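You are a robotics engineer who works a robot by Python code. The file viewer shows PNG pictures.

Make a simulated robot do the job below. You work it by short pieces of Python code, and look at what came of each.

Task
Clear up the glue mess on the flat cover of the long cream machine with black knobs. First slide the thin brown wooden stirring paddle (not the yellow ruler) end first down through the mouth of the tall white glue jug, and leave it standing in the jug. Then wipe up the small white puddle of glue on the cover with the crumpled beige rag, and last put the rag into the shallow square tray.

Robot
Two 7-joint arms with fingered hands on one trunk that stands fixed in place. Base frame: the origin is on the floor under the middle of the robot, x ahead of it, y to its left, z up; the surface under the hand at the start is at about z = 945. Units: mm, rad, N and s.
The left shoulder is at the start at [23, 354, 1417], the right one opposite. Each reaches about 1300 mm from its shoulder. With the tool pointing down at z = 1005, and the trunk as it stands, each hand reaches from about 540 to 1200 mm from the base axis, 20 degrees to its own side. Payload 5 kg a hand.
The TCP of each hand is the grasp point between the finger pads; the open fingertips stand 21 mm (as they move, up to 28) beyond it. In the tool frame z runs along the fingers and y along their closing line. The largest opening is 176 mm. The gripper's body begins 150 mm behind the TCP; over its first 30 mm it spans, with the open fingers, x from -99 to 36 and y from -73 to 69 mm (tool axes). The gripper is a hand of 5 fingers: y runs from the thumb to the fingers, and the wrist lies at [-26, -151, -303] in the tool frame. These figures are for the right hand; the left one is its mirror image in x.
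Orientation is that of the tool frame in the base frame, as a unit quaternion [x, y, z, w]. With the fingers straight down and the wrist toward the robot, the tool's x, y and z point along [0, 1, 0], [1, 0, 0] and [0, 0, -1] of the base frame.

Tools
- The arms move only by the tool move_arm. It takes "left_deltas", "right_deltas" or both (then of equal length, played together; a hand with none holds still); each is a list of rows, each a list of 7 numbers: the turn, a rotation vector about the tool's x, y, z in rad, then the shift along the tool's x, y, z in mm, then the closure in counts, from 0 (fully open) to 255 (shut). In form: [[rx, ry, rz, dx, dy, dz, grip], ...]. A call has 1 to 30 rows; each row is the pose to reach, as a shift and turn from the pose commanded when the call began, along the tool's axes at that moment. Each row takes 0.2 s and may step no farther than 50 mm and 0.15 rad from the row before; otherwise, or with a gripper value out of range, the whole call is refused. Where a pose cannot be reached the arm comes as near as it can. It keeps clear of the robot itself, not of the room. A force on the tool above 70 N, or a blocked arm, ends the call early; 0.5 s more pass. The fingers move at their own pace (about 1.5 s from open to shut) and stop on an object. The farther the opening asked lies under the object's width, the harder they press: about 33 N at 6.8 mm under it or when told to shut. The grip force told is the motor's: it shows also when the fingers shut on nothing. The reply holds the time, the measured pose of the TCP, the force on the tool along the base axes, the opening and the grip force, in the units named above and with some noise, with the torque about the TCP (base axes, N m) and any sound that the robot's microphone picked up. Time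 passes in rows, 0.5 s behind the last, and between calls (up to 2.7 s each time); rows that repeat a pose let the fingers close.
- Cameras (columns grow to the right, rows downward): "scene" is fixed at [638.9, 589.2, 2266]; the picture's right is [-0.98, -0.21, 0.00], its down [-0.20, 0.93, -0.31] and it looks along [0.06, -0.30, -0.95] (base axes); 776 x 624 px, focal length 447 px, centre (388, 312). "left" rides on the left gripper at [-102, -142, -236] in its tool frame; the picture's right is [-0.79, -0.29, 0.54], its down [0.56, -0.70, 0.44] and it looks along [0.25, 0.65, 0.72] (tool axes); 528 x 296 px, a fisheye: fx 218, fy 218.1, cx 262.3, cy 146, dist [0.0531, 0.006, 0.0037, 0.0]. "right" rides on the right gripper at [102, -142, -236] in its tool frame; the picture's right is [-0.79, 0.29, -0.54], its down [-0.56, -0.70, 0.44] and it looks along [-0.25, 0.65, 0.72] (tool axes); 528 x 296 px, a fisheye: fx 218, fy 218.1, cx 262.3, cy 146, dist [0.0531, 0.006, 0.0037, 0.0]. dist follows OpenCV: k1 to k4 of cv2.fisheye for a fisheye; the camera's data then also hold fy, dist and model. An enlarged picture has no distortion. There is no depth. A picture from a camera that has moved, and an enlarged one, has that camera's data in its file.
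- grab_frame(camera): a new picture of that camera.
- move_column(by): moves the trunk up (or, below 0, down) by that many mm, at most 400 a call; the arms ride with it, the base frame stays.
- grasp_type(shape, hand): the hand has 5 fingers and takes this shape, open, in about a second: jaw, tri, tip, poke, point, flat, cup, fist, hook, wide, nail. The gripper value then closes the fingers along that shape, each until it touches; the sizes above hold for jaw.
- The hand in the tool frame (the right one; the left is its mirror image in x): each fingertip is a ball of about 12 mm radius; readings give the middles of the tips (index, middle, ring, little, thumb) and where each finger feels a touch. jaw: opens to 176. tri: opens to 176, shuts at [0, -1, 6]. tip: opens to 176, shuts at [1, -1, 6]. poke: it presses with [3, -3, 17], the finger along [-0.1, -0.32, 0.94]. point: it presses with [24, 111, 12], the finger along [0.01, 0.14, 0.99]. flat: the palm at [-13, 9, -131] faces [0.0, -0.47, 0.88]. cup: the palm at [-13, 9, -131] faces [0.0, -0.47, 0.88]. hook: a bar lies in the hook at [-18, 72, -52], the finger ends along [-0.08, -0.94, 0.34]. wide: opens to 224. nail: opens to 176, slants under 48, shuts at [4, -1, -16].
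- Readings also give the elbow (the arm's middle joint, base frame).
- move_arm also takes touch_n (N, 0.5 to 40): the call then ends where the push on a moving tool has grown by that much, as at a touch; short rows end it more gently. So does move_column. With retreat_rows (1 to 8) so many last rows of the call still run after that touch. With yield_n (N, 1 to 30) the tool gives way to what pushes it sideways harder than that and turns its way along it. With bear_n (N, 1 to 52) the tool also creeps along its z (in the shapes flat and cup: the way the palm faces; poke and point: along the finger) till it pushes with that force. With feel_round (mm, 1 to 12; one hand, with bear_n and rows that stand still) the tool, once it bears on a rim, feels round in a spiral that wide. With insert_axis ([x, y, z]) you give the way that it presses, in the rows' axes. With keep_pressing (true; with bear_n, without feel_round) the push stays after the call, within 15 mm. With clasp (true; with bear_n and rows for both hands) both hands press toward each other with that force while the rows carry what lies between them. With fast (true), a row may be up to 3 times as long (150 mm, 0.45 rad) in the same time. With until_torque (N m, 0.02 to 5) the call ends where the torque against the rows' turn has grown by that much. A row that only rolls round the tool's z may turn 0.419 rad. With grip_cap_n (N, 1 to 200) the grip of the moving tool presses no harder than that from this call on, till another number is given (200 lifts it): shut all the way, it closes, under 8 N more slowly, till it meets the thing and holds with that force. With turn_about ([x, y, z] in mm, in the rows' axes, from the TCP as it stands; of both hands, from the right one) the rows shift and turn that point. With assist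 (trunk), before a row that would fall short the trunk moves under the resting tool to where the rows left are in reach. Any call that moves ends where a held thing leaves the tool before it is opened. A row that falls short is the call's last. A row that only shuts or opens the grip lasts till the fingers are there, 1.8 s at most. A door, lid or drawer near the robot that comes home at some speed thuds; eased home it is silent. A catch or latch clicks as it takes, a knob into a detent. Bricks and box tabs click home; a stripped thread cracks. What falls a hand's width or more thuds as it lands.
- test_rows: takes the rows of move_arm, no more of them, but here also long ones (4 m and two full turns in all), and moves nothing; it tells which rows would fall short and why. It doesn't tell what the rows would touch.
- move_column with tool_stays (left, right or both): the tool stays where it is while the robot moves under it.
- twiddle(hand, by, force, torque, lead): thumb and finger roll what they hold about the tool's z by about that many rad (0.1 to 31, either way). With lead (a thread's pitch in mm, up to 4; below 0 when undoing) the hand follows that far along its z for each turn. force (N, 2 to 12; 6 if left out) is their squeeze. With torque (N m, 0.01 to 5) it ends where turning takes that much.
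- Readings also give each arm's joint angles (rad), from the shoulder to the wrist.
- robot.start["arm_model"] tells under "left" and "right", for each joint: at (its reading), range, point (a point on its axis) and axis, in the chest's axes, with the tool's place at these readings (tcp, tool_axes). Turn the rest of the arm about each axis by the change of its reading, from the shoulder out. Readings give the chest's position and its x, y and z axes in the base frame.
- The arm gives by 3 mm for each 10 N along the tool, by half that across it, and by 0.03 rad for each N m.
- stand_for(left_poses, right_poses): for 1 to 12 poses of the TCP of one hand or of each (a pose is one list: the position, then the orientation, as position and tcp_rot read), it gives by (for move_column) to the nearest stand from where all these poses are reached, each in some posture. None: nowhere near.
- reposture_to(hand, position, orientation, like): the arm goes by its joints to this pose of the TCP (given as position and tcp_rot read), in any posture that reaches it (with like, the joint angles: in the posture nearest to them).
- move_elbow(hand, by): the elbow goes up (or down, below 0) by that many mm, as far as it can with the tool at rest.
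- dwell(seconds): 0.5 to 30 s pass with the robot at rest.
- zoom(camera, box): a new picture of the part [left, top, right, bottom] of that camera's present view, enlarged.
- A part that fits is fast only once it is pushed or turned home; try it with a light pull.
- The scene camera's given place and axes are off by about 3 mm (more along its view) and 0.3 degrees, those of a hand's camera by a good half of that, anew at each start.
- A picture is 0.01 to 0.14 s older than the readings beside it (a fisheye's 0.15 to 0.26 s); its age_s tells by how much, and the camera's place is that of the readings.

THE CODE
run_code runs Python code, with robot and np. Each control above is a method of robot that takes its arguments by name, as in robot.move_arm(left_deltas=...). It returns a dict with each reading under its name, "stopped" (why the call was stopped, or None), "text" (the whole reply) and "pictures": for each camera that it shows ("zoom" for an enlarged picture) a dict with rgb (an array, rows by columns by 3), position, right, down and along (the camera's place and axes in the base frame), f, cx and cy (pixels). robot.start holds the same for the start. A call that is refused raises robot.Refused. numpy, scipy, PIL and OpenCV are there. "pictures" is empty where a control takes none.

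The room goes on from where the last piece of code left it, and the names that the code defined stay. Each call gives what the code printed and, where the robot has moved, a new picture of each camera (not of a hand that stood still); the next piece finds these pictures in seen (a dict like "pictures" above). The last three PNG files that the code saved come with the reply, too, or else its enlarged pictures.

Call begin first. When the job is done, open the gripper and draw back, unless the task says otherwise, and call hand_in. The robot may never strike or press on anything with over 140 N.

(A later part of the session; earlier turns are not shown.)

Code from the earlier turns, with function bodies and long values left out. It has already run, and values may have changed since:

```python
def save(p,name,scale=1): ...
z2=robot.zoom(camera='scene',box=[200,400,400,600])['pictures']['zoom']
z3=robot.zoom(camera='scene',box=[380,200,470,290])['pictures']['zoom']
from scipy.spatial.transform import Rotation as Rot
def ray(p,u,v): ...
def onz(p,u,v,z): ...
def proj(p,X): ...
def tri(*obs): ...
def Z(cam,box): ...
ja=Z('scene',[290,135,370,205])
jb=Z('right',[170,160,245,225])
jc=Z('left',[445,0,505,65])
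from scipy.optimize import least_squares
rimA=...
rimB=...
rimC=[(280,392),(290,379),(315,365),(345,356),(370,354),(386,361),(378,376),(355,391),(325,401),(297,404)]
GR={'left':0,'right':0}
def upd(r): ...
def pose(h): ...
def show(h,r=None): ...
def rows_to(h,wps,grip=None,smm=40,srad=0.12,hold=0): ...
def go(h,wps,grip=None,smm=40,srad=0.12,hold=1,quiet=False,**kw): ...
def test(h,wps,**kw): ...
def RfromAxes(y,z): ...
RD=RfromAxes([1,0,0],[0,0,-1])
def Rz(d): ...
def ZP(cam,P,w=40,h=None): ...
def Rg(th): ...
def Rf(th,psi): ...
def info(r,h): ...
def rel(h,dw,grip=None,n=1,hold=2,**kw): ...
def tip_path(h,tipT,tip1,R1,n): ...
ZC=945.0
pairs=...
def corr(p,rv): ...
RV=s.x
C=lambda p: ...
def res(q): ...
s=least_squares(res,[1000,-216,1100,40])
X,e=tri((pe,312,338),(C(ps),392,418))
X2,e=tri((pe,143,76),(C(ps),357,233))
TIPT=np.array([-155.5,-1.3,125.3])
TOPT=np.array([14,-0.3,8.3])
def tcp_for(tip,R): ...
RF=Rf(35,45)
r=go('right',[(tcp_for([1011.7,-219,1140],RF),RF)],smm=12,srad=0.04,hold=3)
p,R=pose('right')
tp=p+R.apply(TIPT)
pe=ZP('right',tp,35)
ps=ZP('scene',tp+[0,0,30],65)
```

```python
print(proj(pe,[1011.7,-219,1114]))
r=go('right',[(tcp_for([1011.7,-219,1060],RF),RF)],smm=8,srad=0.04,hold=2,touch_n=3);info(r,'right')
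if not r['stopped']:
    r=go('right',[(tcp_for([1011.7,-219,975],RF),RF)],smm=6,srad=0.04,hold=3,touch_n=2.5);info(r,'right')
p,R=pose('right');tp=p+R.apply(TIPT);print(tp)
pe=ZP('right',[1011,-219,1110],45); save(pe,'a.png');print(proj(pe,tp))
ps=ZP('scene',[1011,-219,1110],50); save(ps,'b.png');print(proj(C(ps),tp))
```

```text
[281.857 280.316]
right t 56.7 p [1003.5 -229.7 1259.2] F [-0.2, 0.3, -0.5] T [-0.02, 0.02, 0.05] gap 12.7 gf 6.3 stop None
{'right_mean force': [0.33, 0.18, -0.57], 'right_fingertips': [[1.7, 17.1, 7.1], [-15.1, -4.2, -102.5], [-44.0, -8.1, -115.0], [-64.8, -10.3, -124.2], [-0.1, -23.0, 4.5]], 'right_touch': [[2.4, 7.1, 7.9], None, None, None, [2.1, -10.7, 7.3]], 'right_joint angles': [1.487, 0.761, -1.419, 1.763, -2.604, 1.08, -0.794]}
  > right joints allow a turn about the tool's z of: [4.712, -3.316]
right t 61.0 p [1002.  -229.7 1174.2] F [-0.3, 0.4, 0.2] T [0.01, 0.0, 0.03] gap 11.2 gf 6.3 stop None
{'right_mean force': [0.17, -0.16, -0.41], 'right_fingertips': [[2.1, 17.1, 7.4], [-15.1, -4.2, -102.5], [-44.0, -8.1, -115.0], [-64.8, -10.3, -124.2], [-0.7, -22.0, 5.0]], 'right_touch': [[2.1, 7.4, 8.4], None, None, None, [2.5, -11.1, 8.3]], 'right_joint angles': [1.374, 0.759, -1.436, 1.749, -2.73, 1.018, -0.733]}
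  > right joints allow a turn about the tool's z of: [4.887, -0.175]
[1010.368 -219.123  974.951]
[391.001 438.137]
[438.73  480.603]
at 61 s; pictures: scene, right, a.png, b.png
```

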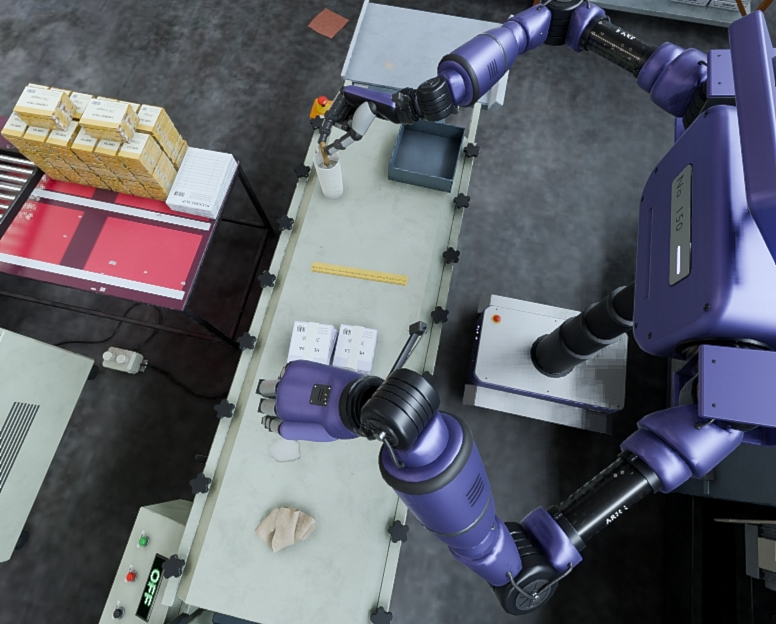

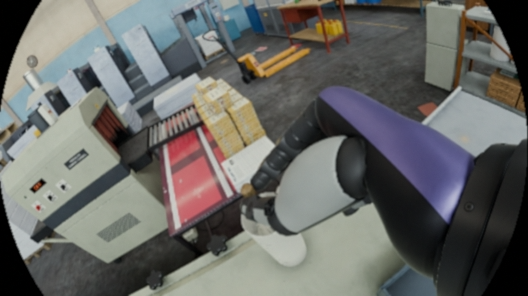

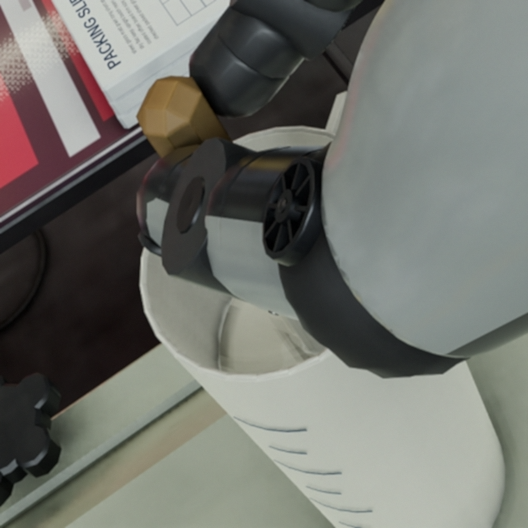

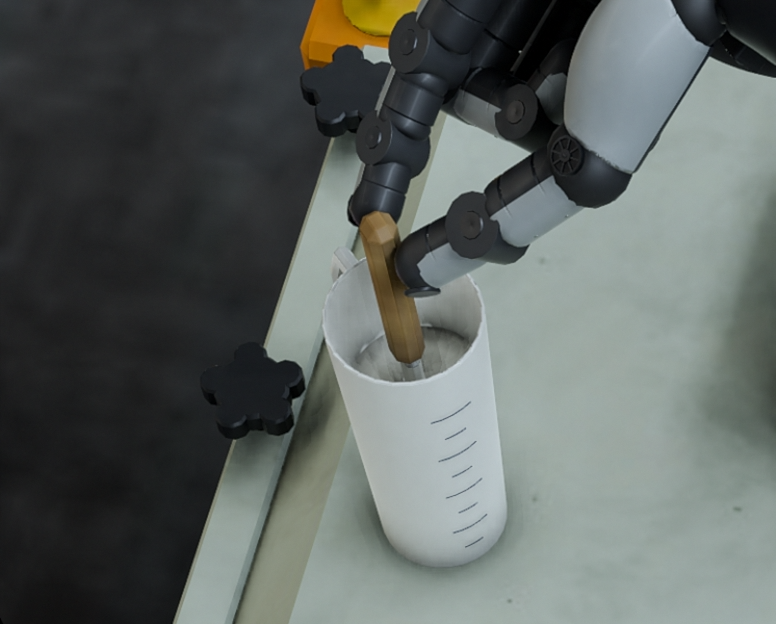

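```python
h=np.array([np.cos(np.radians(45)),np.sin(np.radians(45)),0])
RL=Rf(46,45); print(RL.apply(TOPT-TIPT))
J=np.array([1011.7,-219,0])
tip1=J-15*h+[0,0,968]
w=tip_path('right',TIPT,tip1,RL,8); test('right',w+[(tcp_for(tip1-[0,0,28],RL),RL)])
r=go('right',w,hold=2,touch_n=2.5);info(r,'right')
if not r['stopped']:
    r=go('right',[(tcp_for(tip1-[0,0,26],RL),RL)],smm=2,hold=0,touch_n=1.8);info(r,'right')
p,R=pose('right');tp=p+R.apply(TIPT);print(tp)
r=upd(robot.dwell(seconds=1));info(r,'right')
pe=ZP('right',[1011,-219,1110],45); save(pe,'a.png');print(proj(pe,tp))
ps=ZP('scene',[1011,-219,1110],50); save(ps,'b.png');print(proj(C(ps),tp))
```

```text
[ 29.453  28.039 201.907]
every row is in reach
right fingertips at the last pose, as now bent (base frame): [[1036.0, -220.0, 1133.0], [959.0, -268.0, 1202.0], [935.0, -286.0, 1190.0], [919.0, -299.0, 1182.0], [1007.0, -194.0, 1135.0]]
right t 63.5 p [1019.  -212.  1166.3] F [-1.1, -0.3, 1.2] T [-0.06, -0.03, -0.03] gap 11.7 gf 6.8 stop None
{'right_mean force': [0.12, -0.04, -0.43], 'right_fingertips': [[2.0, 17.8, 8.3], [-15.1, -4.2, -102.5], [-44.0, -8.1, -115.0], [-64.8, -10.3, -124.2], [1.4, -22.0, 5.7]], 'right_touch': [[2.1, 8.6, 8.0], None, None, None, [1.5, -10.9, 7.2]], 'right_joint angles': [1.471, 0.651, -1.48, 1.625, -2.541, 1.131, -0.92]}
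  > right joints allow a turn about the tool's z of: [2.094, -2.967]
right t 66.8 p [1020.5 -213.2 1145.1] F [0.1, -0.1, 0.1] T [0.01, 0.0, -0.02] gap 12.3 gf 7.9 stop stopped in row 14 (right hand): the force on the tool changed by as much as was asked; the commanded pose now lies on the row's line, as far along as the tool got
{'right_fingertips': [[2.0, 17.2, 7.1], [-15.1, -4.2, -102.5], [-44.0, -8.1, -115.0], [-64.8, -10.3, -124.2], [-0.8, -22.4, 5.7]], 'right_touch': [[2.7, 7.6, 8.5], None, None, None, [1.7, -11.1, 8.3]], 'right_joint angles': [1.447, 0.651, -1.496, 1.618, -2.571, 1.107, -0.897]}
  > right joints allow a turn about the tool's z of: [2.094, -2.967]
[1001.895 -229.309  946.917]
{'right_mean force': [0.3, -0.36, 0.13], 'right_fingertips': [[2.6, 16.5, 7.4], [-15.1, -4.2, -102.5], [-44.0, -8.1, -115.0], [-64.8, -10.3, -124.2], [-0.8, -22.4, 5.7]], 'right_touch': [[2.0, 7.0, 8.4], None, None, None, [2.1, -10.8, 7.9]], 'right_joint angles': [1.447, 0.649, -1.496, 1.618, -2.571, 1.107, -0.899]}
[365.354 484.9  ]
[464.585 497.509]
at 68 s; pictures: scene, right, a.png, b.png
```

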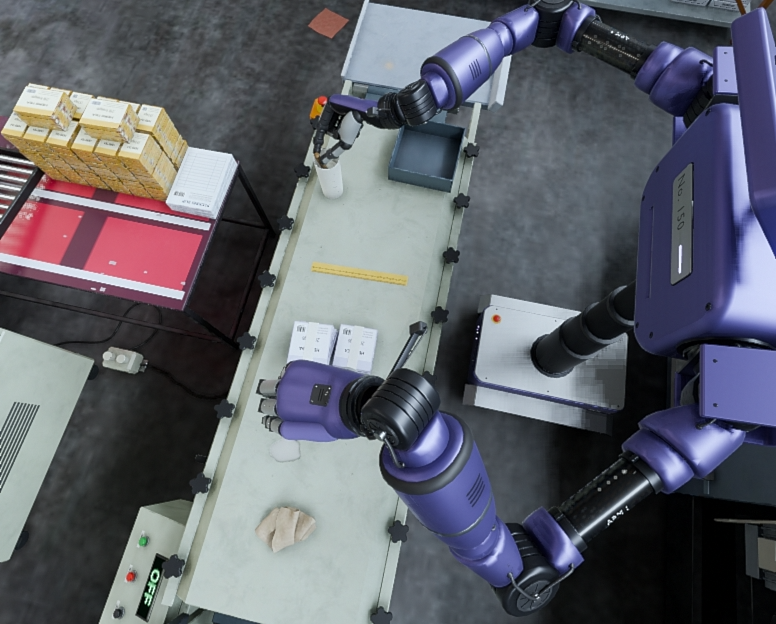

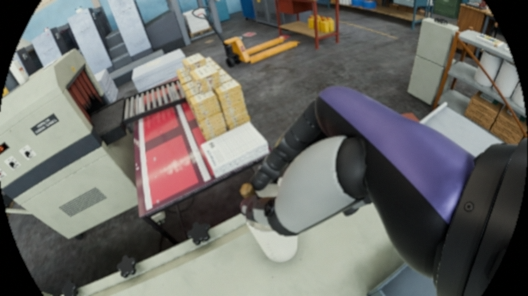

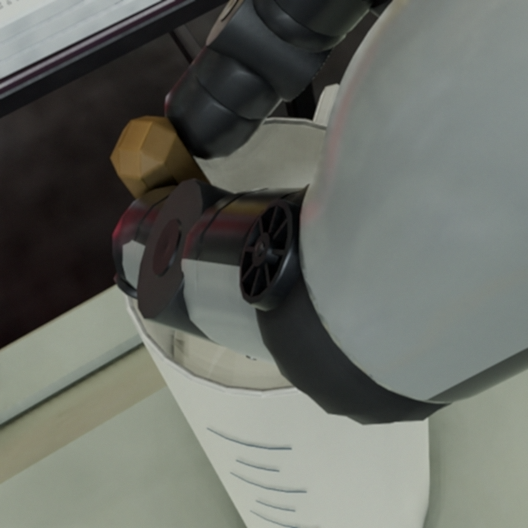

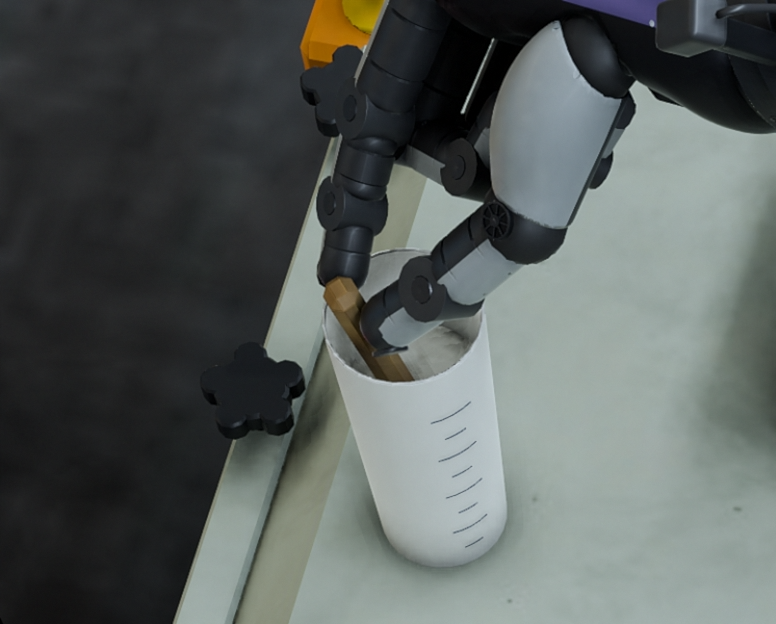

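```python
r=upd(robot.move_arm(right_deltas=[[0,0,0,0,0,0,g] for g in (225,215,205,195,185,185)]));GR['right']=185;show('right');info(r,'right')
p,R=pose('right')
r=go('right',[(p-15*h+[0,0,25],R),(p-70*h+[0,0,100],R)],smm=12,hold=2);info(r,'right')
pe=ZP('right',[1011,-219,1090],40); save(pe,'a.png')
ps=Z('scene',[290,135,370,205]); save(ps,'b.png')
```

```text
right t 70.8 p [1021.  -213.7 1145.2] F [-0.5, -0.1, 0.0] T [-0.02, -0.03, 0.01] gap 48.0 gf 0.1 stop None
{'right_mean force': [0.11, 0.21, 0.02], 'right_fingertips': [[0.8, 36.0, 7.1], [-14.8, -5.8, -82.3], [-43.9, -11.6, -96.3], [-64.0, -13.4, -108.3], [-0.4, -38.4, 4.8]], 'right_joint angles': [1.447, 0.649, -1.496, 1.618, -2.571, 1.107, -0.899]}
  > right joints allow a turn about the tool's z of: [2.094, -2.967]
right t 73.6 p [ 971.  -262.3 1244.6] F [-0.3, -0.7, 0.3] T [-0.01, 0.0, -0.02] gap 48.0 gf 0.0 stop None
{'right_mean force': [-0.64, -0.4, 0.25], 'right_fingertips': [[0.8, 36.0, 7.1], [-14.8, -5.8, -82.3], [-43.9, -11.6, -96.3], [-64.0, -13.4, -108.3], [-0.4, -38.4, 4.8]], 'right_joint angles': [1.543, 0.789, -1.436, 1.785, -2.44, 1.201, -0.97]}
  > right joints allow a turn about the tool's z of: [4.712, -3.142]
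at 74 s; pictures: scene, right, a.png, b.png
```

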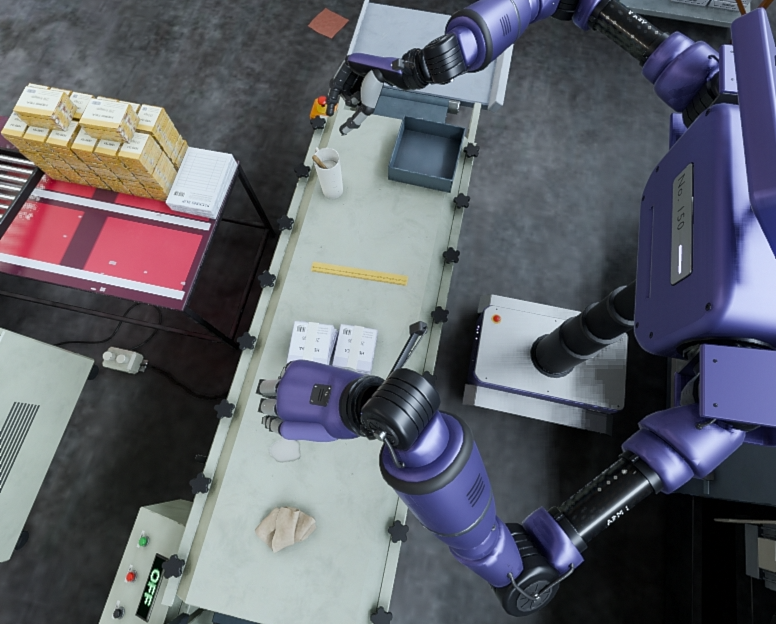

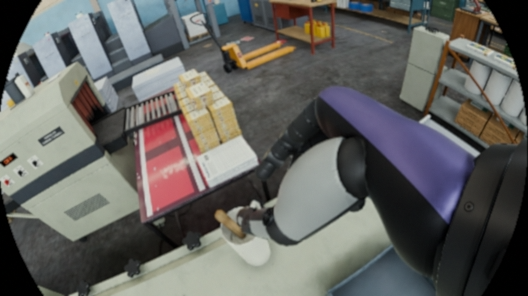

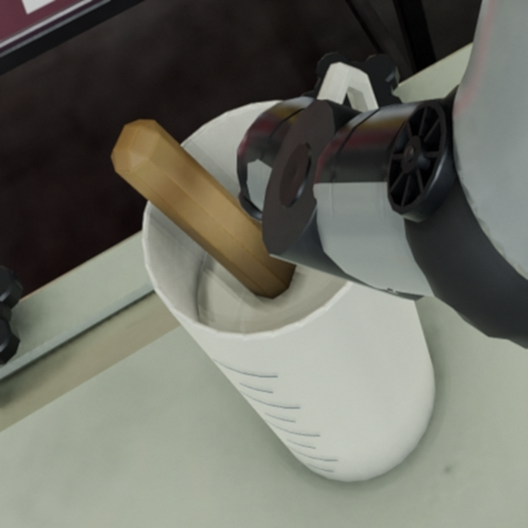

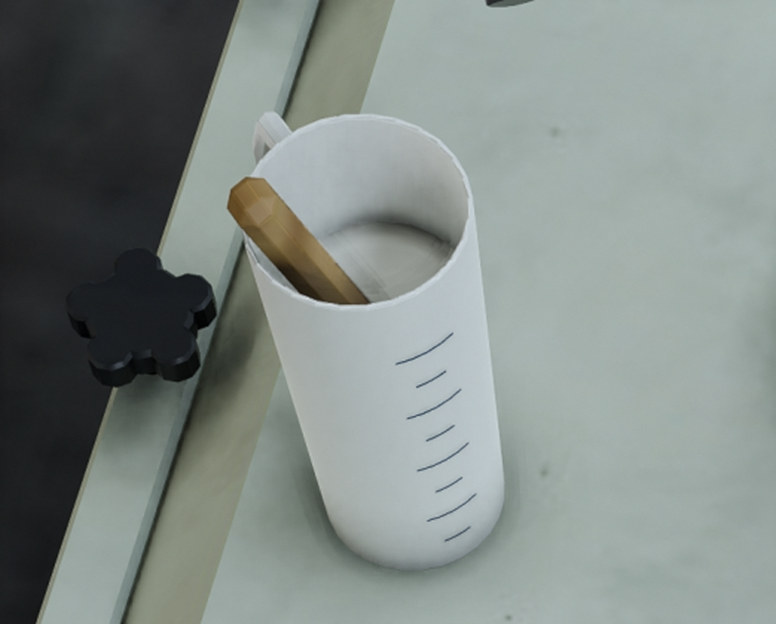

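```python
p,R=pose('right')
RP=Rz(-15)*RD
w=[(p+[-40,-60,110],R),([800,-700,1400],RP)]
test('right',w)
r=go('right',w,smm=35,srad=0.1,hold=1);info(r,'right')
w=[([760,760,1250],Rz(15)*RD)]
test('left',w)
r=go('left',w,smm=35,srad=0.1,hold=2);info(r,'left')
la=ZP('left',[900,730,950],70); save(la,'a.png')
ps=Z('scene',[220,360,400,560]); save(ps,'b.png')
```

```text
every row is in reach
right fingertips at the last pose, as now bent (base frame): [[833.0, -708.0, 1395.0], [789.0, -712.0, 1484.0], [775.0, -738.0, 1499.0], [768.0, -757.0, 1510.0], [762.0, -689.0, 1397.0]]
right t 77.6 p [ 798.1 -697.8 1402.9] F [-0.8, 0.1, 0.5] T [-0.02, -0.04, 0.02] gap 48.0 gf 0.0 stop None
{'right_fingertips': [[0.8, 36.0, 7.1], [-14.8, -5.8, -82.3], [-43.9, -11.6, -96.3], [-64.0, -13.4, -108.3], [-0.4, -38.4, 4.8]], 'right_joint angles': [1.927, 1.178, -1.405, 1.522, -1.833, 1.51, -2.576]}
  > right joints allow a turn about the tool's z of: [1.92, -0.349]
every row is in reach
left fingertips at the last pose, as now bent (base frame): [[858.0, 776.0, 1246.0], [850.0, 805.0, 1245.0], [844.0, 833.0, 1252.0], [834.0, 858.0, 1284.0], [661.0, 734.0, 1248.0]]
left t 80.8 p [ 759.3  761.1 1250.2] F [0.0, 0.6, -0.1] T [0.04, 0.0, 0.0] gap 175.8 gf 0.0 stop None
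{'left_mean force': [-0.03, 0.74, -0.23], 'left_fingertips': [[-10.7, 99.5, 6.2], [19.3, 100.0, 6.6], [47.8, 101.2, -0.3], [74.8, 98.1, -31.2], [-0.5, -101.6, 3.4]], 'left_joint angles': [0.944, 1.229, -0.435, 1.665, 1.079, -1.517, 0.456]}
  > left joints allow a turn about the tool's z of: [1.745, -2.443]
at 81 s; pictures: scene, right, left, a.png, b.png
```

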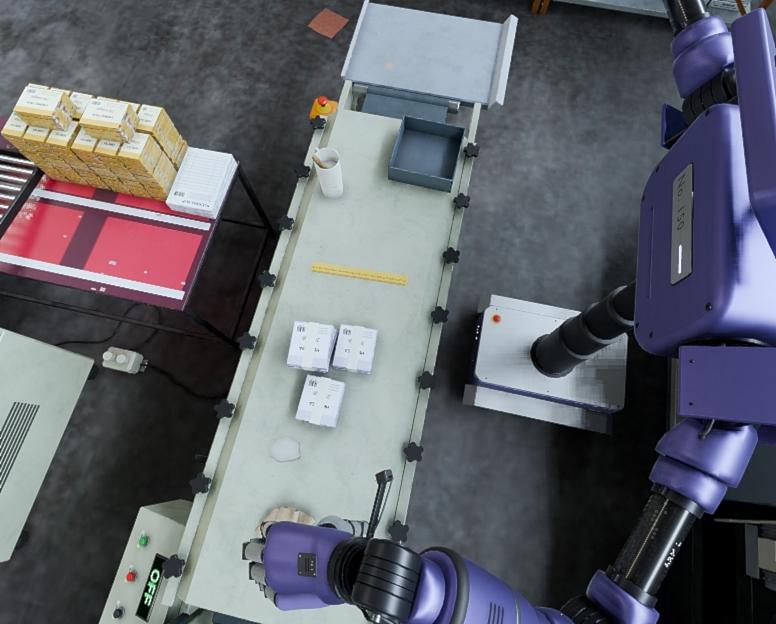

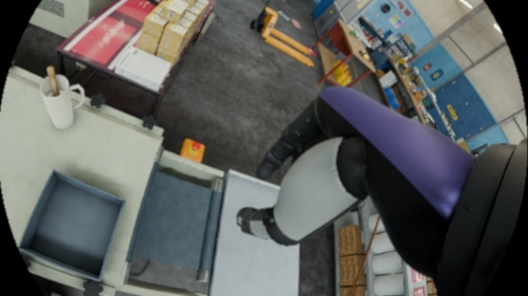

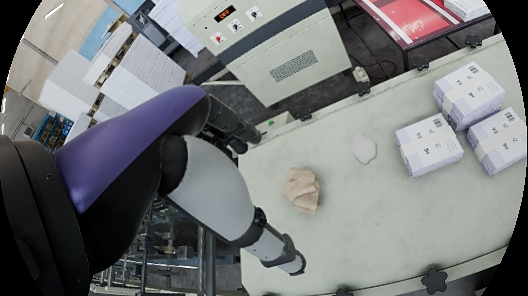

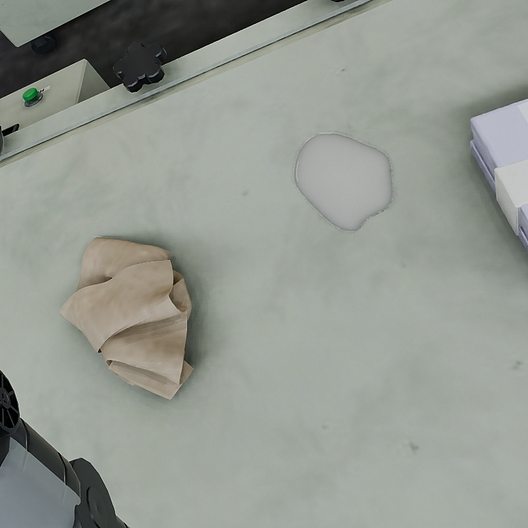

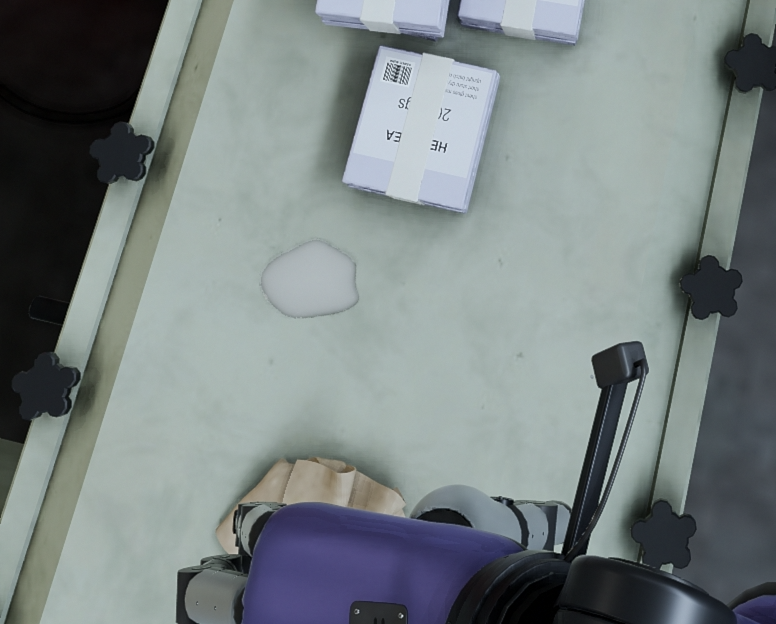

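```python
PS0=ps; LA0=la
print('puddle left cam',[onz(la,u,v,945)[:2].round(0).tolist() for u,v in [(296,170),(305,143),(330,132),(365,145),(388,158),(392,200),(356,230),(335,224),(310,200)]])
print('puddle scene',[onz(C(ps),u,v,945)[:2].round(0).tolist() for u,v in [(261,283),(275,258),(315,239),(355,260),(358,300),(330,315),(300,318),(272,305)]])
print('speck',tri((la,414,447),(C(ps),520,356)),tri((la,517,365),(C(ps),502,262)))
print('bundle',tri((la,471,119),(C(ps),342,181)))
for z in (945,990): print([onz(C(ps),u,v,z).round(0).tolist() for u,v in [(342,181),(468,210),(500,72),(381,46)]])
print('rag',tri((la,60,311),(C(z2),308,476)),tri((la,97,238),(C(z2),248,407)),tri((la,170,260),(C(z2),328,336)),tri((la,171,400),(C(z2),438,396)),tri((la,99,350),(C(z2),370,450)),tri((la,171,297),(C(z2),385,346)))
lb=ZP('left',[868,820,965],27); save(lb,'a.png')
lc=ZP('left',[930,628,945],20); save(lc,'b.png')
print(lb['f'],lc['f'])
```

```text
puddle left cam [[952.0, 660.0], [974.0, 645.0], [976.0, 624.0], [953.0, 605.0], [935.0, 594.0], [901.0, 604.0], [886.0, 635.0], [896.0, 647.0], [922.0, 658.0]]
puddle scene [[973.0, 643.0], [967.0, 619.0], [936.0, 595.0], [895.0, 605.0], [883.0, 638.0], [904.0, 656.0], [929.0, 664.0], [957.0, 659.0]]
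speck (array([726.814, 651.176, 972.425]), [0.2, 0.2]) (array([762.757, 579.145, 962.466]), [1.0, 1.0])
bundle (array([914.012, 542.102, 999.691]), [0.1, 0.1])
[[926.0, 540.0, 945.0], [806.0, 540.0, 945.0], [808.0, 411.0, 945.0], [924.0, 411.0, 945.0]]
[[916.0, 542.0, 990.0], [800.0, 542.0, 990.0], [802.0, 417.0, 990.0], [915.0, 417.0, 990.0]]
rag (array([878.369, 878.069, 978.289]), [1.5, 1.5]) (array([948.471, 843.401, 953.373]), [2.1, 2.1]) (array([891.711, 771.926, 980.984]), [1.1, 1.1]) (array([790.264, 801.041, 959.859]), [0.1, 0.1]) (array([834.257, 847.446, 979.698]), [2.6, 2.6]) (array([ 832.301,  758.892, 1047.772]), [2.0, 2.0])
1969.7 1969.7
at 81 s; pictures: a.png, b.png
```

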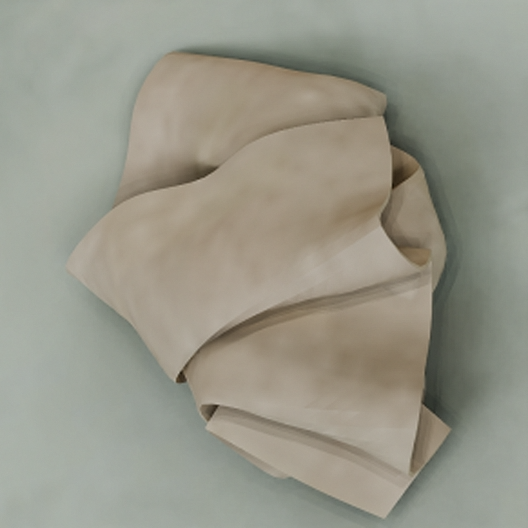

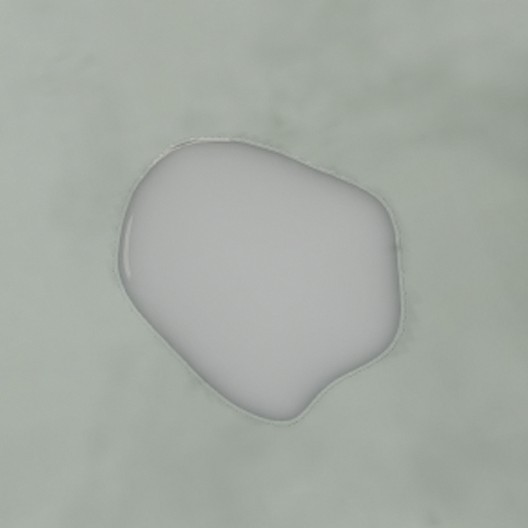

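```python
RR=Rz(14)*RD
test('left',[([868,815,1060],RR),([868,815,965],RR),([868,815,1100],RR),([930,630,1100],RD),([930,630,965],RD),([980,600,965],RD)])
r=go('left',[([868,815,1100],RR),([868,815,1030],RR)],grip=95,smm=30,hold=2);info(r,'left')
lb=ZP('left',[868,820,975],50); save(lb,'a.png')
r=go('left',[([868,815,968],RR)],smm=4,hold=0,touch_n=3);info(r,'left')
lb=ZP('left',[868,820,975],60); save(lb,'b.png')
```

```text
every row is in reach
left fingertips at the last pose, as now bent (base frame): [[1080.0, 589.0, 961.0], [1080.0, 619.0, 960.0], [1081.0, 648.0, 967.0], [1078.0, 675.0, 999.0], [879.0, 600.0, 962.0]]
left t 83.6 p [ 867.9  815.7 1030.3] F [0.1, 0.6, 0.0] T [-0.02, -0.01, 0.0] gap 110.6 gf 0.0 stop None
{'left_mean force': [0.16, -0.32, -1.06], 'left_fingertips': [[-9.9, 68.4, 6.5], [18.4, 67.7, 7.3], [48.1, 69.1, 0.1], [75.0, 73.0, -21.4], [0.5, -69.3, 4.9]], 'left_joint angles': [0.827, 1.03, -0.518, 1.288, 0.942, -1.164, 0.269]}
  > left joints allow a turn about the tool's z of: [1.047, -1.745]
left t 87.4 p [867.4 814.3 970.1] F [1.0, 0.3, 0.3] T [0.01, -0.02, 0.01] gap 110.6 gf 0.2 stop None
{'left_fingertips': [[-9.9, 68.4, 6.5], [18.4, 67.7, 7.3], [48.1, 69.1, 0.1], [75.0, 73.0, -21.4], [0.5, -69.3, 4.9]], 'left_joint angles': [0.754, 1.007, -0.518, 1.26, 0.922, -1.073, 0.271]}
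  > left joints allow a turn about the tool's z of: [0.873, -1.745]
at 87 s; pictures: scene, left, a.png, b.png
```

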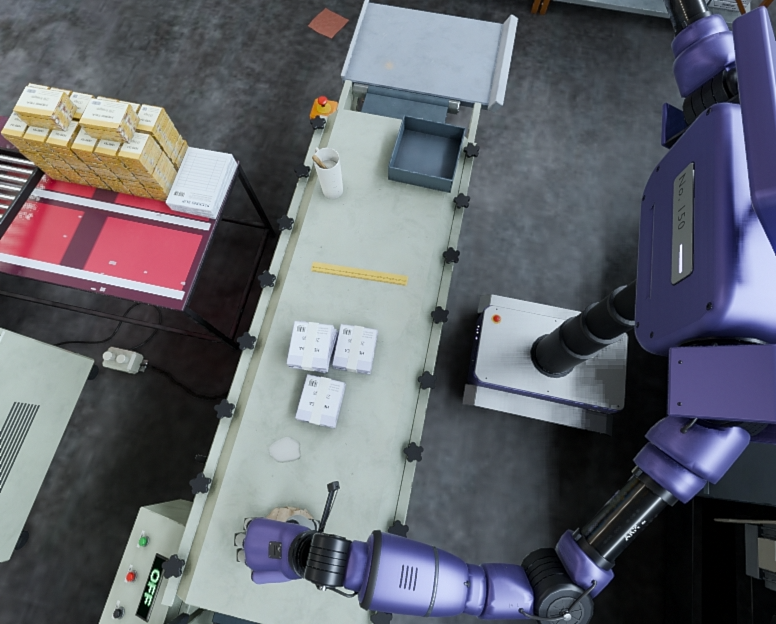

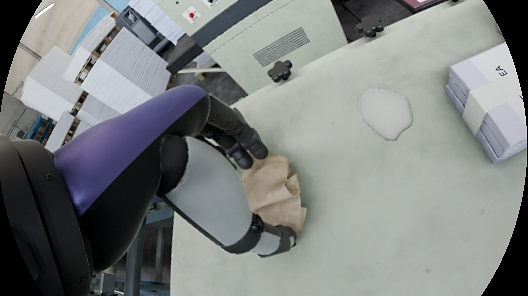

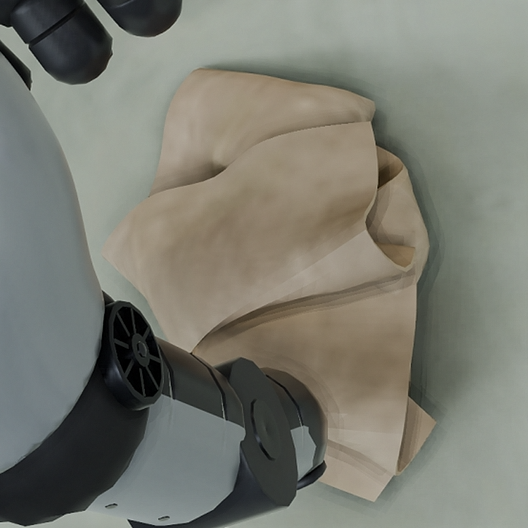

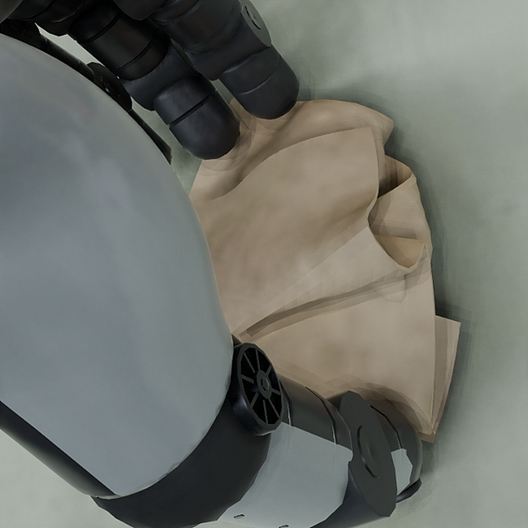

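```python
r=go('left',[([868,812,1015],RR)],smm=15,hold=0)
r=go('left',[([868,810,1015],RR)],grip=160,hold=2)
r=go('left',[([868,810,966],RR)],smm=4,hold=0,touch_n=3);info(r,'left')
lb=ZP('left',[868,820,975],55); save(lb,'a.png')
```

```text
left t 88.5 p [ 869.1  810.3 1013.1] F [-0.4, 0.0, 0.6] T [0.04, 0.01, -0.01] gap 110.6 gf 0.1 stop None
left t 89.5 p [ 866.9  811.1 1015.9] F [0.0, -0.4, 0.2] T [0.03, 0.0, -0.02] gap 68.4 gf 11.7 stop None
left t 92.5 p [867.3 810.  973.9] F [-1.1, 0.5, 1.3] T [0.03, 0.07, 0.01] gap 64.4 gf 0.0 stop stopped in row 13 (left hand): the force on the tool changed by as much as was asked; the commanded pose now lies on the row's line, as far along as the tool got
{'left_fingertips': [[-10.2, 44.7, 7.1], [19.3, 44.9, 7.5], [47.9, 46.1, -0.4], [74.3, 49.7, -21.3], [0.3, -46.6, 6.1]], 'left_joint angles': [0.778, 1.011, -0.538, 1.265, 0.927, -1.094, 0.276]}
  > left joints allow a turn about the tool's z of: [0.873, -1.745]
at 93 s; pictures: scene, left, a.png
```

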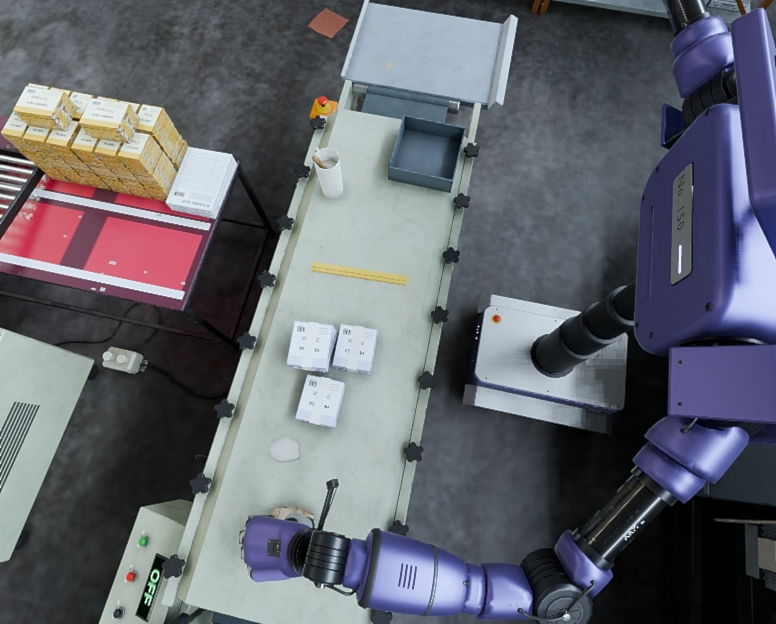

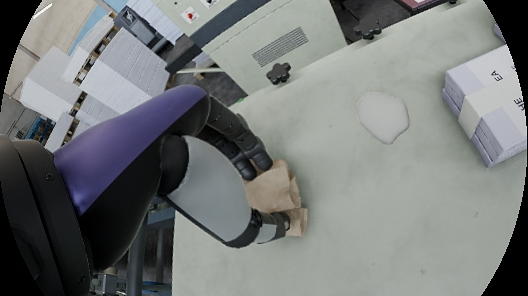

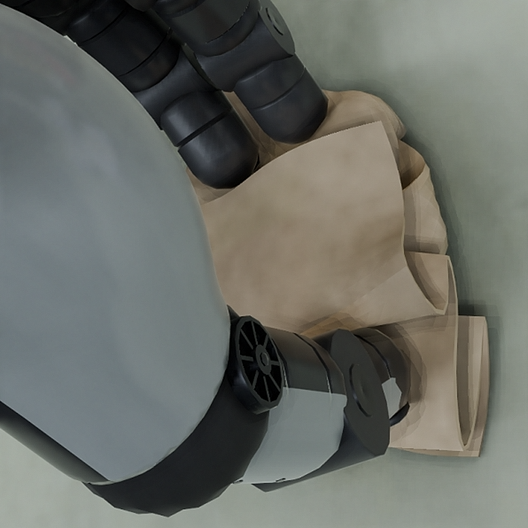

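```python
r=upd(robot.move_arm(left_deltas=[[0,0,0,0,0,0,160]]*2+[[0,0,0,0,0,0,255]]*6,bear_n=3,grip_cap_n=200));GR['left']=255;show('left');info(r,'left')
lb=ZP('left',[868,820,975],55); save(lb,'a.png')
r=rel('left',[0,0,70],n=7)
lb=ZP('left',[868,820,1010],55); save(lb,'b.png')
```

```text
left t 95.5 p [866.8 811.1 973.3] F [-1.0, -0.1, 4.3] T [-0.02, 0.08, 0.0] gap 13.3 gf 0.0 stop None
{'left_mean force': [-0.53, -0.13, 2.64], 'left_fingertips': [[-9.9, 20.8, 7.7], [18.9, 14.1, 8.5], [47.9, 13.9, 1.2], [74.5, 18.2, -20.6], [-0.5, -26.0, 5.4]], 'left_joint angles': [0.773, 1.012, -0.532, 1.262, 0.935, -1.084, 0.271]}
  > left joints allow a turn about the tool's z of: [0.873, -1.745]
left t 98.9 p [ 869.1  809.5 1043.1] F [-0.6, -0.4, -0.1] T [0.05, 0.02, -0.01] gap 0.0 gf 32.8 stop None
{'left_mean force': [0.17, 0.18, -0.07], 'left_fingertips': [[-8.5, 8.0, 7.3], [19.2, 7.2, 7.7], [47.9, 6.3, 1.1], [74.5, 9.1, -20.6], [1.3, -19.8, 4.9]], 'left_joint angles': [0.845, 1.03, -0.515, 1.299, 0.946, -1.187, 0.269]}
  > left joints allow a turn about the tool's z of: [1.047, -1.92]
at 99 s; pictures: scene, left, a.png, b.png
```

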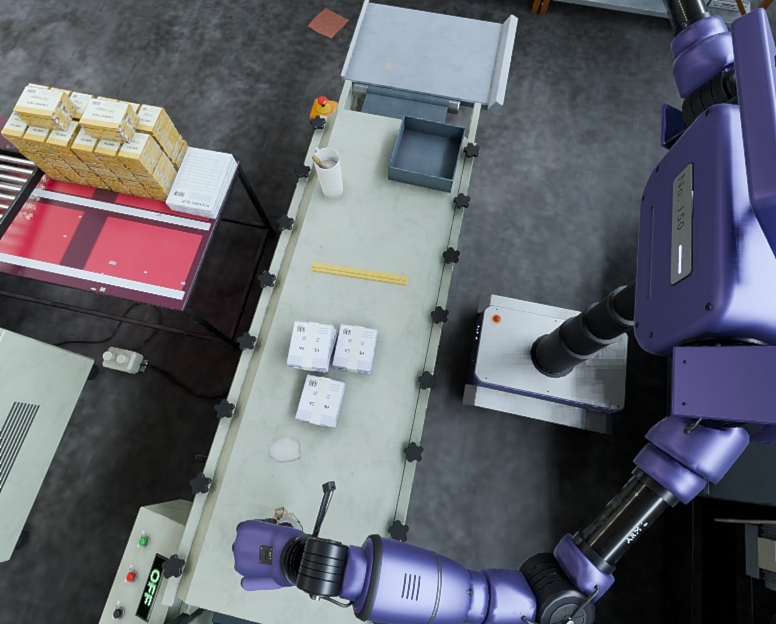

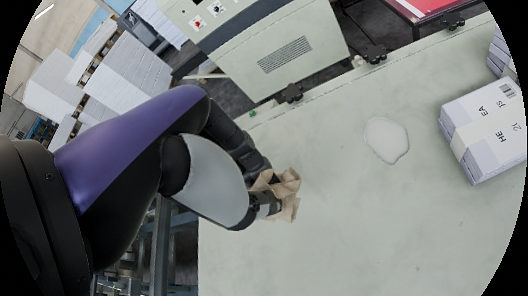

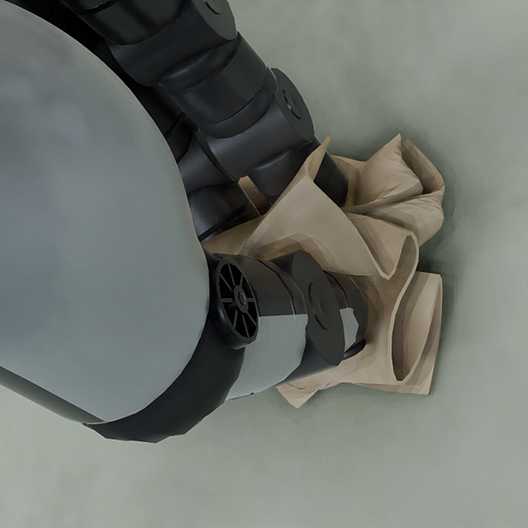

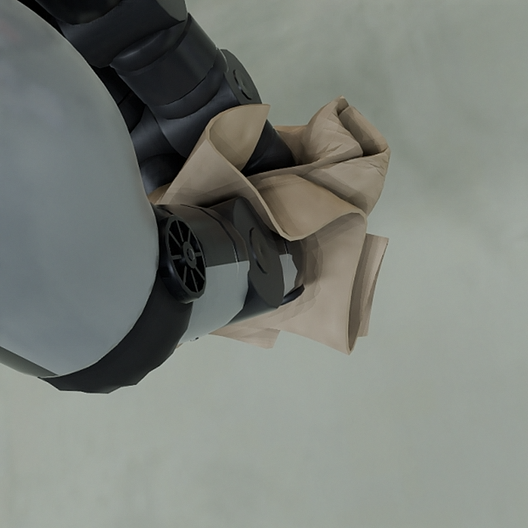

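```python
RW=Rz(5)*RD
r=go('left',[([845,628,1043],RW),([845,628,1015],RW)],smm=20,hold=2);info(r,'left')
lb=ZP('left',[870,620,975],70); save(lb,'a.png')
r=go('left',[([845,628,966],RW)],smm=4,hold=0,touch_n=3);info(r,'left')
lb=ZP('left',[870,620,960],70); save(lb,'b.png')
ps=Z('scene',[220,380,380,520]); save(ps,'c.png')
```

```text
left t 101.9 p [ 844.8  628.  1012.4] F [-0.1, 0.7, 1.2] T [0.0, -0.03, 0.02] gap 0.0 gf 32.9 stop None
{'left_mean force': [0.59, -0.04, -0.56], 'left_fingertips': [[-8.5, 8.0, 7.3], [19.2, 7.2, 7.7], [47.9, 6.3, 1.1], [74.5, 9.1, -20.6], [1.3, -19.8, 4.9]], 'left_joint angles': [0.747, 0.995, -0.56, 1.62, 0.874, -1.232, 0.45]}
  > left joints allow a turn about the tool's z of: [1.745, -1.396]
left t 104.6 p [844.  628.3 979.5] F [0.5, 0.4, 1.3] T [0.02, 0.04, 0.01] gap 0.0 gf 33.3 stop stopped in row 11 (left hand): the force on the tool changed by as much as was asked; the commanded pose now lies on the row's line, as far along as the tool got
{'left_fingertips': [[-8.5, 8.0, 7.3], [19.2, 7.2, 7.7], [47.9, 6.3, 1.1], [74.5, 9.1, -20.6], [1.3, -19.8, 4.9]], 'left_joint angles': [0.702, 0.988, -0.564, 1.607, 0.852, -1.175, 0.447]}
  > left joints allow a turn about the tool's z of: [1.571, -2.443]
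at 105 s; pictures: scene, left, a.png, b.png, c.png
```

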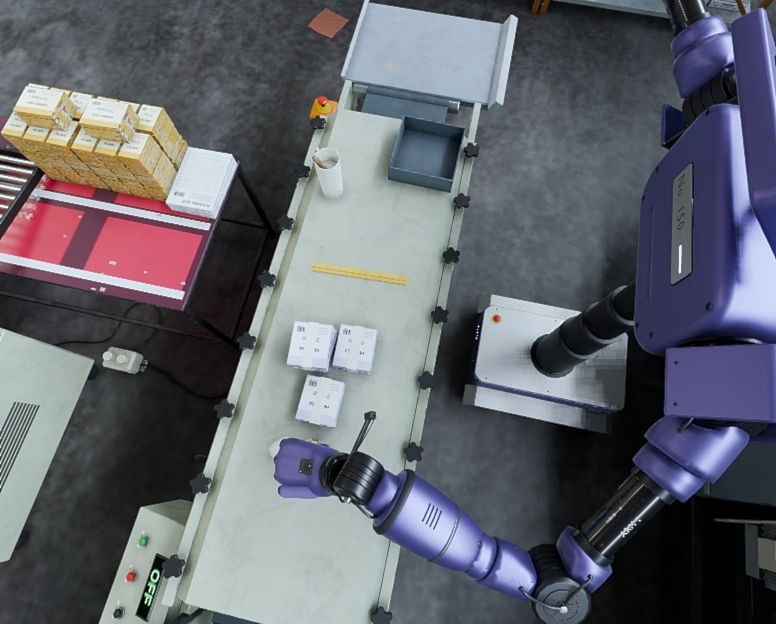

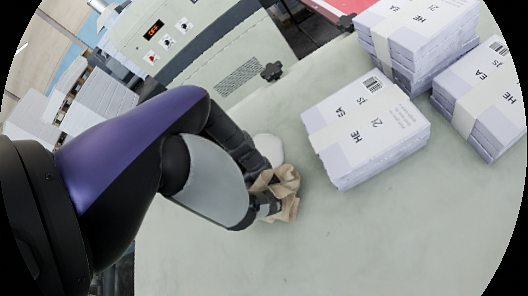

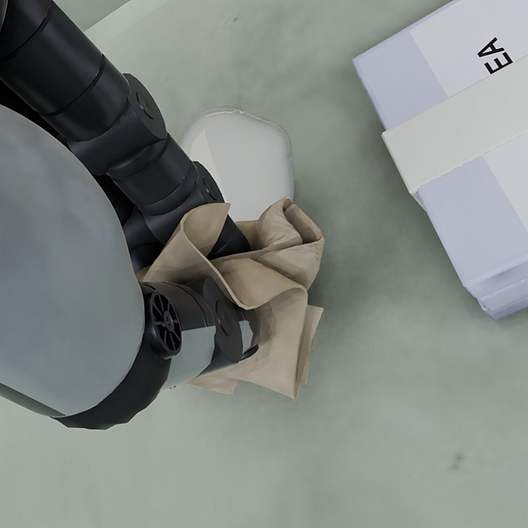

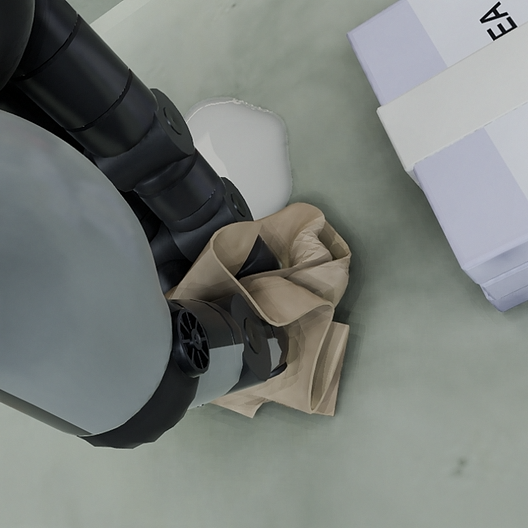

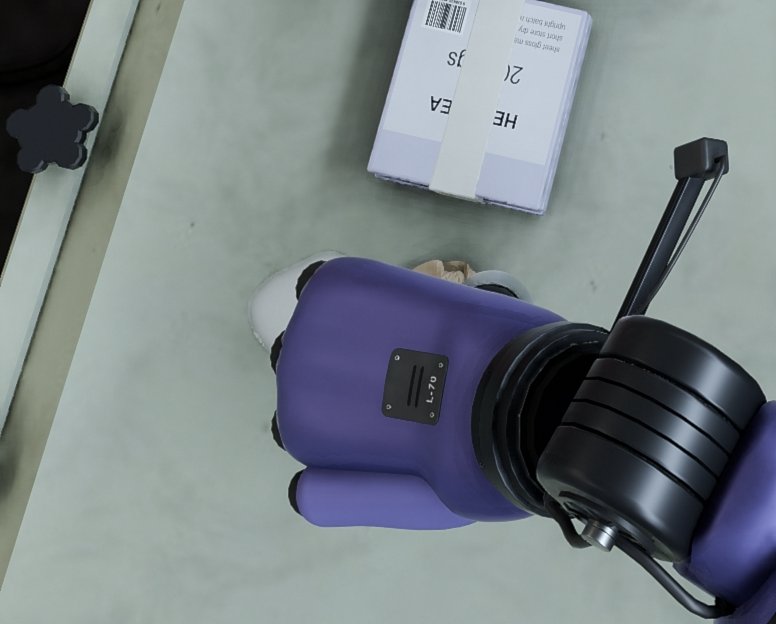

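```python
def stroke(pts,bear=5,smm=6,pre=2,R=None):
    p,R0=pose('left'); R=RW if R is None else R
    wps=[([x,y,p[2]],R) for x,y in pts]
    rows=[[0,0,0,0,0,0,255]]*pre+rows_to('left',wps,255,smm,0.05,0)
    assert len(rows)<=30,len(rows)
    r=upd(robot.move_arm(left_deltas=rows,bear_n=bear));show('left');info(r,'left');return r
r=stroke([(865,620),(995,620)],pre=3)
lb=ZP('left',[950,620,960],80); save(lb,'b.png')
```

```text
left t 110.8 p [994.8 620.6 976.6] F [-1.5, 0.6, 5.2] T [0.07, 0.11, 0.01] gap 0.0 gf 33.5 stop None
{'left_fingertips': [[-8.5, 8.0, 7.3], [19.2, 7.2, 7.7], [47.9, 6.3, 1.1], [74.5, 9.1, -20.6], [1.3, -19.8, 4.9]], 'left_joint angles': [0.995, 0.693, -0.635, 1.087, 0.794, -1.141, 0.213]}
  > left joints allow a turn about the tool's z of: [0.698, -1.396]
at 111 s; pictures: scene, left, b.png
```

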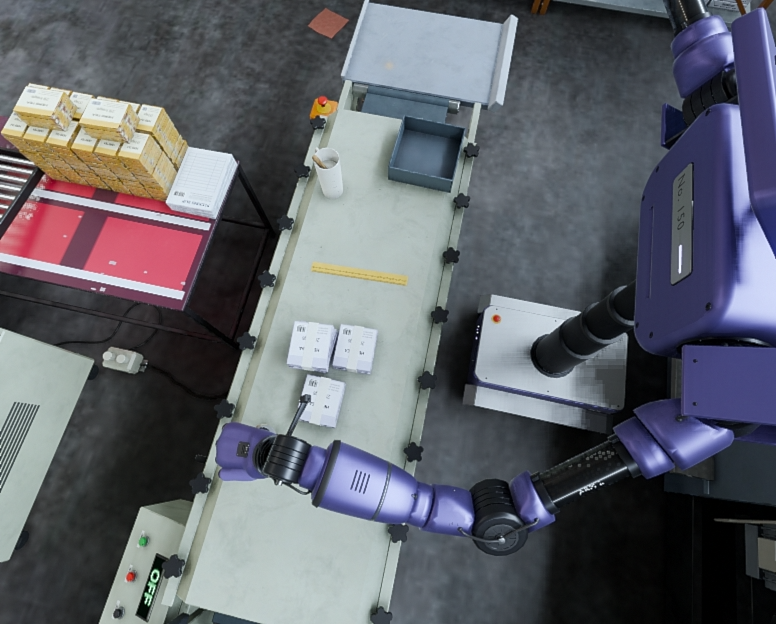

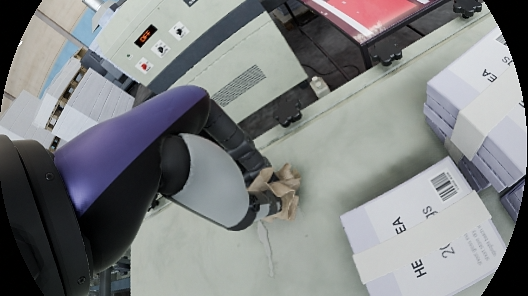

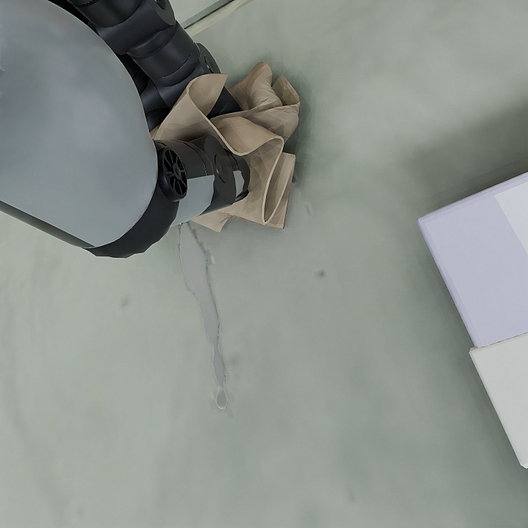

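```python
print([onz(lb,u,v,945)[:2].round(0).tolist() for u,v in [(185,228),(200,290),(222,410),(310,210),(295,180),(232,412)]])
r=stroke([(1000,650),(855,650)],pre=1)
lb=ZP('left',[900,630,960],80); save(lb,'a.png')
r=stroke([(855,606),(1000,604)],pre=0,smm=7)
lb=ZP('left',[950,620,960],80); save(lb,'b.png')
```

```text
[[973.0, 661.0], [942.0, 660.0], [892.0, 662.0], [956.0, 593.0], [972.0, 596.0], [890.0, 658.0]]
Traceback (most recent call last):
  File "code33", line 3, in <module>
    r=stroke([(1000,650),(855,650)],pre=1)
  File "code32", line 6, in stroke
    assert len(rows)<=30,len(rows)
           ^^^^^^^^^^^^^
AssertionError: 31
at 111 s; pictures: none, as the robot has not moved
```

```python
r=stroke([(1005,652),(855,652)],pre=1,smm=7)
lb=ZP('left',[900,630,960],80); save(lb,'a.png')
r=stroke([(862,606),(1000,602)],pre=0,smm=7)
lb=ZP('left',[950,620,960],80); save(lb,'b.png')
```

```text
left t 116.9 p [855.5 651.7 974.8] F [1.8, 0.7, 6.3] T [0.0, 0.07, -0.06] gap 0.0 gf 32.8 stop None
{'left_fingertips': [[-8.5, 8.0, 7.3], [19.2, 7.2, 8.5], [47.9, 6.3, 1.1], [74.5, 9.1, -20.6], [1.3, -19.8, 4.9]], 'left_joint angles': [0.689, 0.963, -0.515, 1.548, 0.848, -1.166, 0.386]}
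  > left joints allow a turn about the tool's z of: [1.571, -1.571]
left t 122.7 p [998.7 602.9 975.5] F [-1.1, 0.4, 5.2] T [0.1, 0.1, 0.05] gap 0.0 gf 33.5 stop None
{'left_fingertips': [[-8.5, 8.0, 7.3], [19.8, 6.9, 7.7], [47.9, 6.3, 1.1], [74.5, 9.1, -20.6], [1.3, -19.8, 4.9]], 'left_joint angles': [0.991, 0.658, -0.609, 1.087, 0.754, -1.166, 0.22]}
  > left joints allow a turn about the tool's z of: [0.698, -1.396]
at 123 s; pictures: scene, left, a.png, b.png
```

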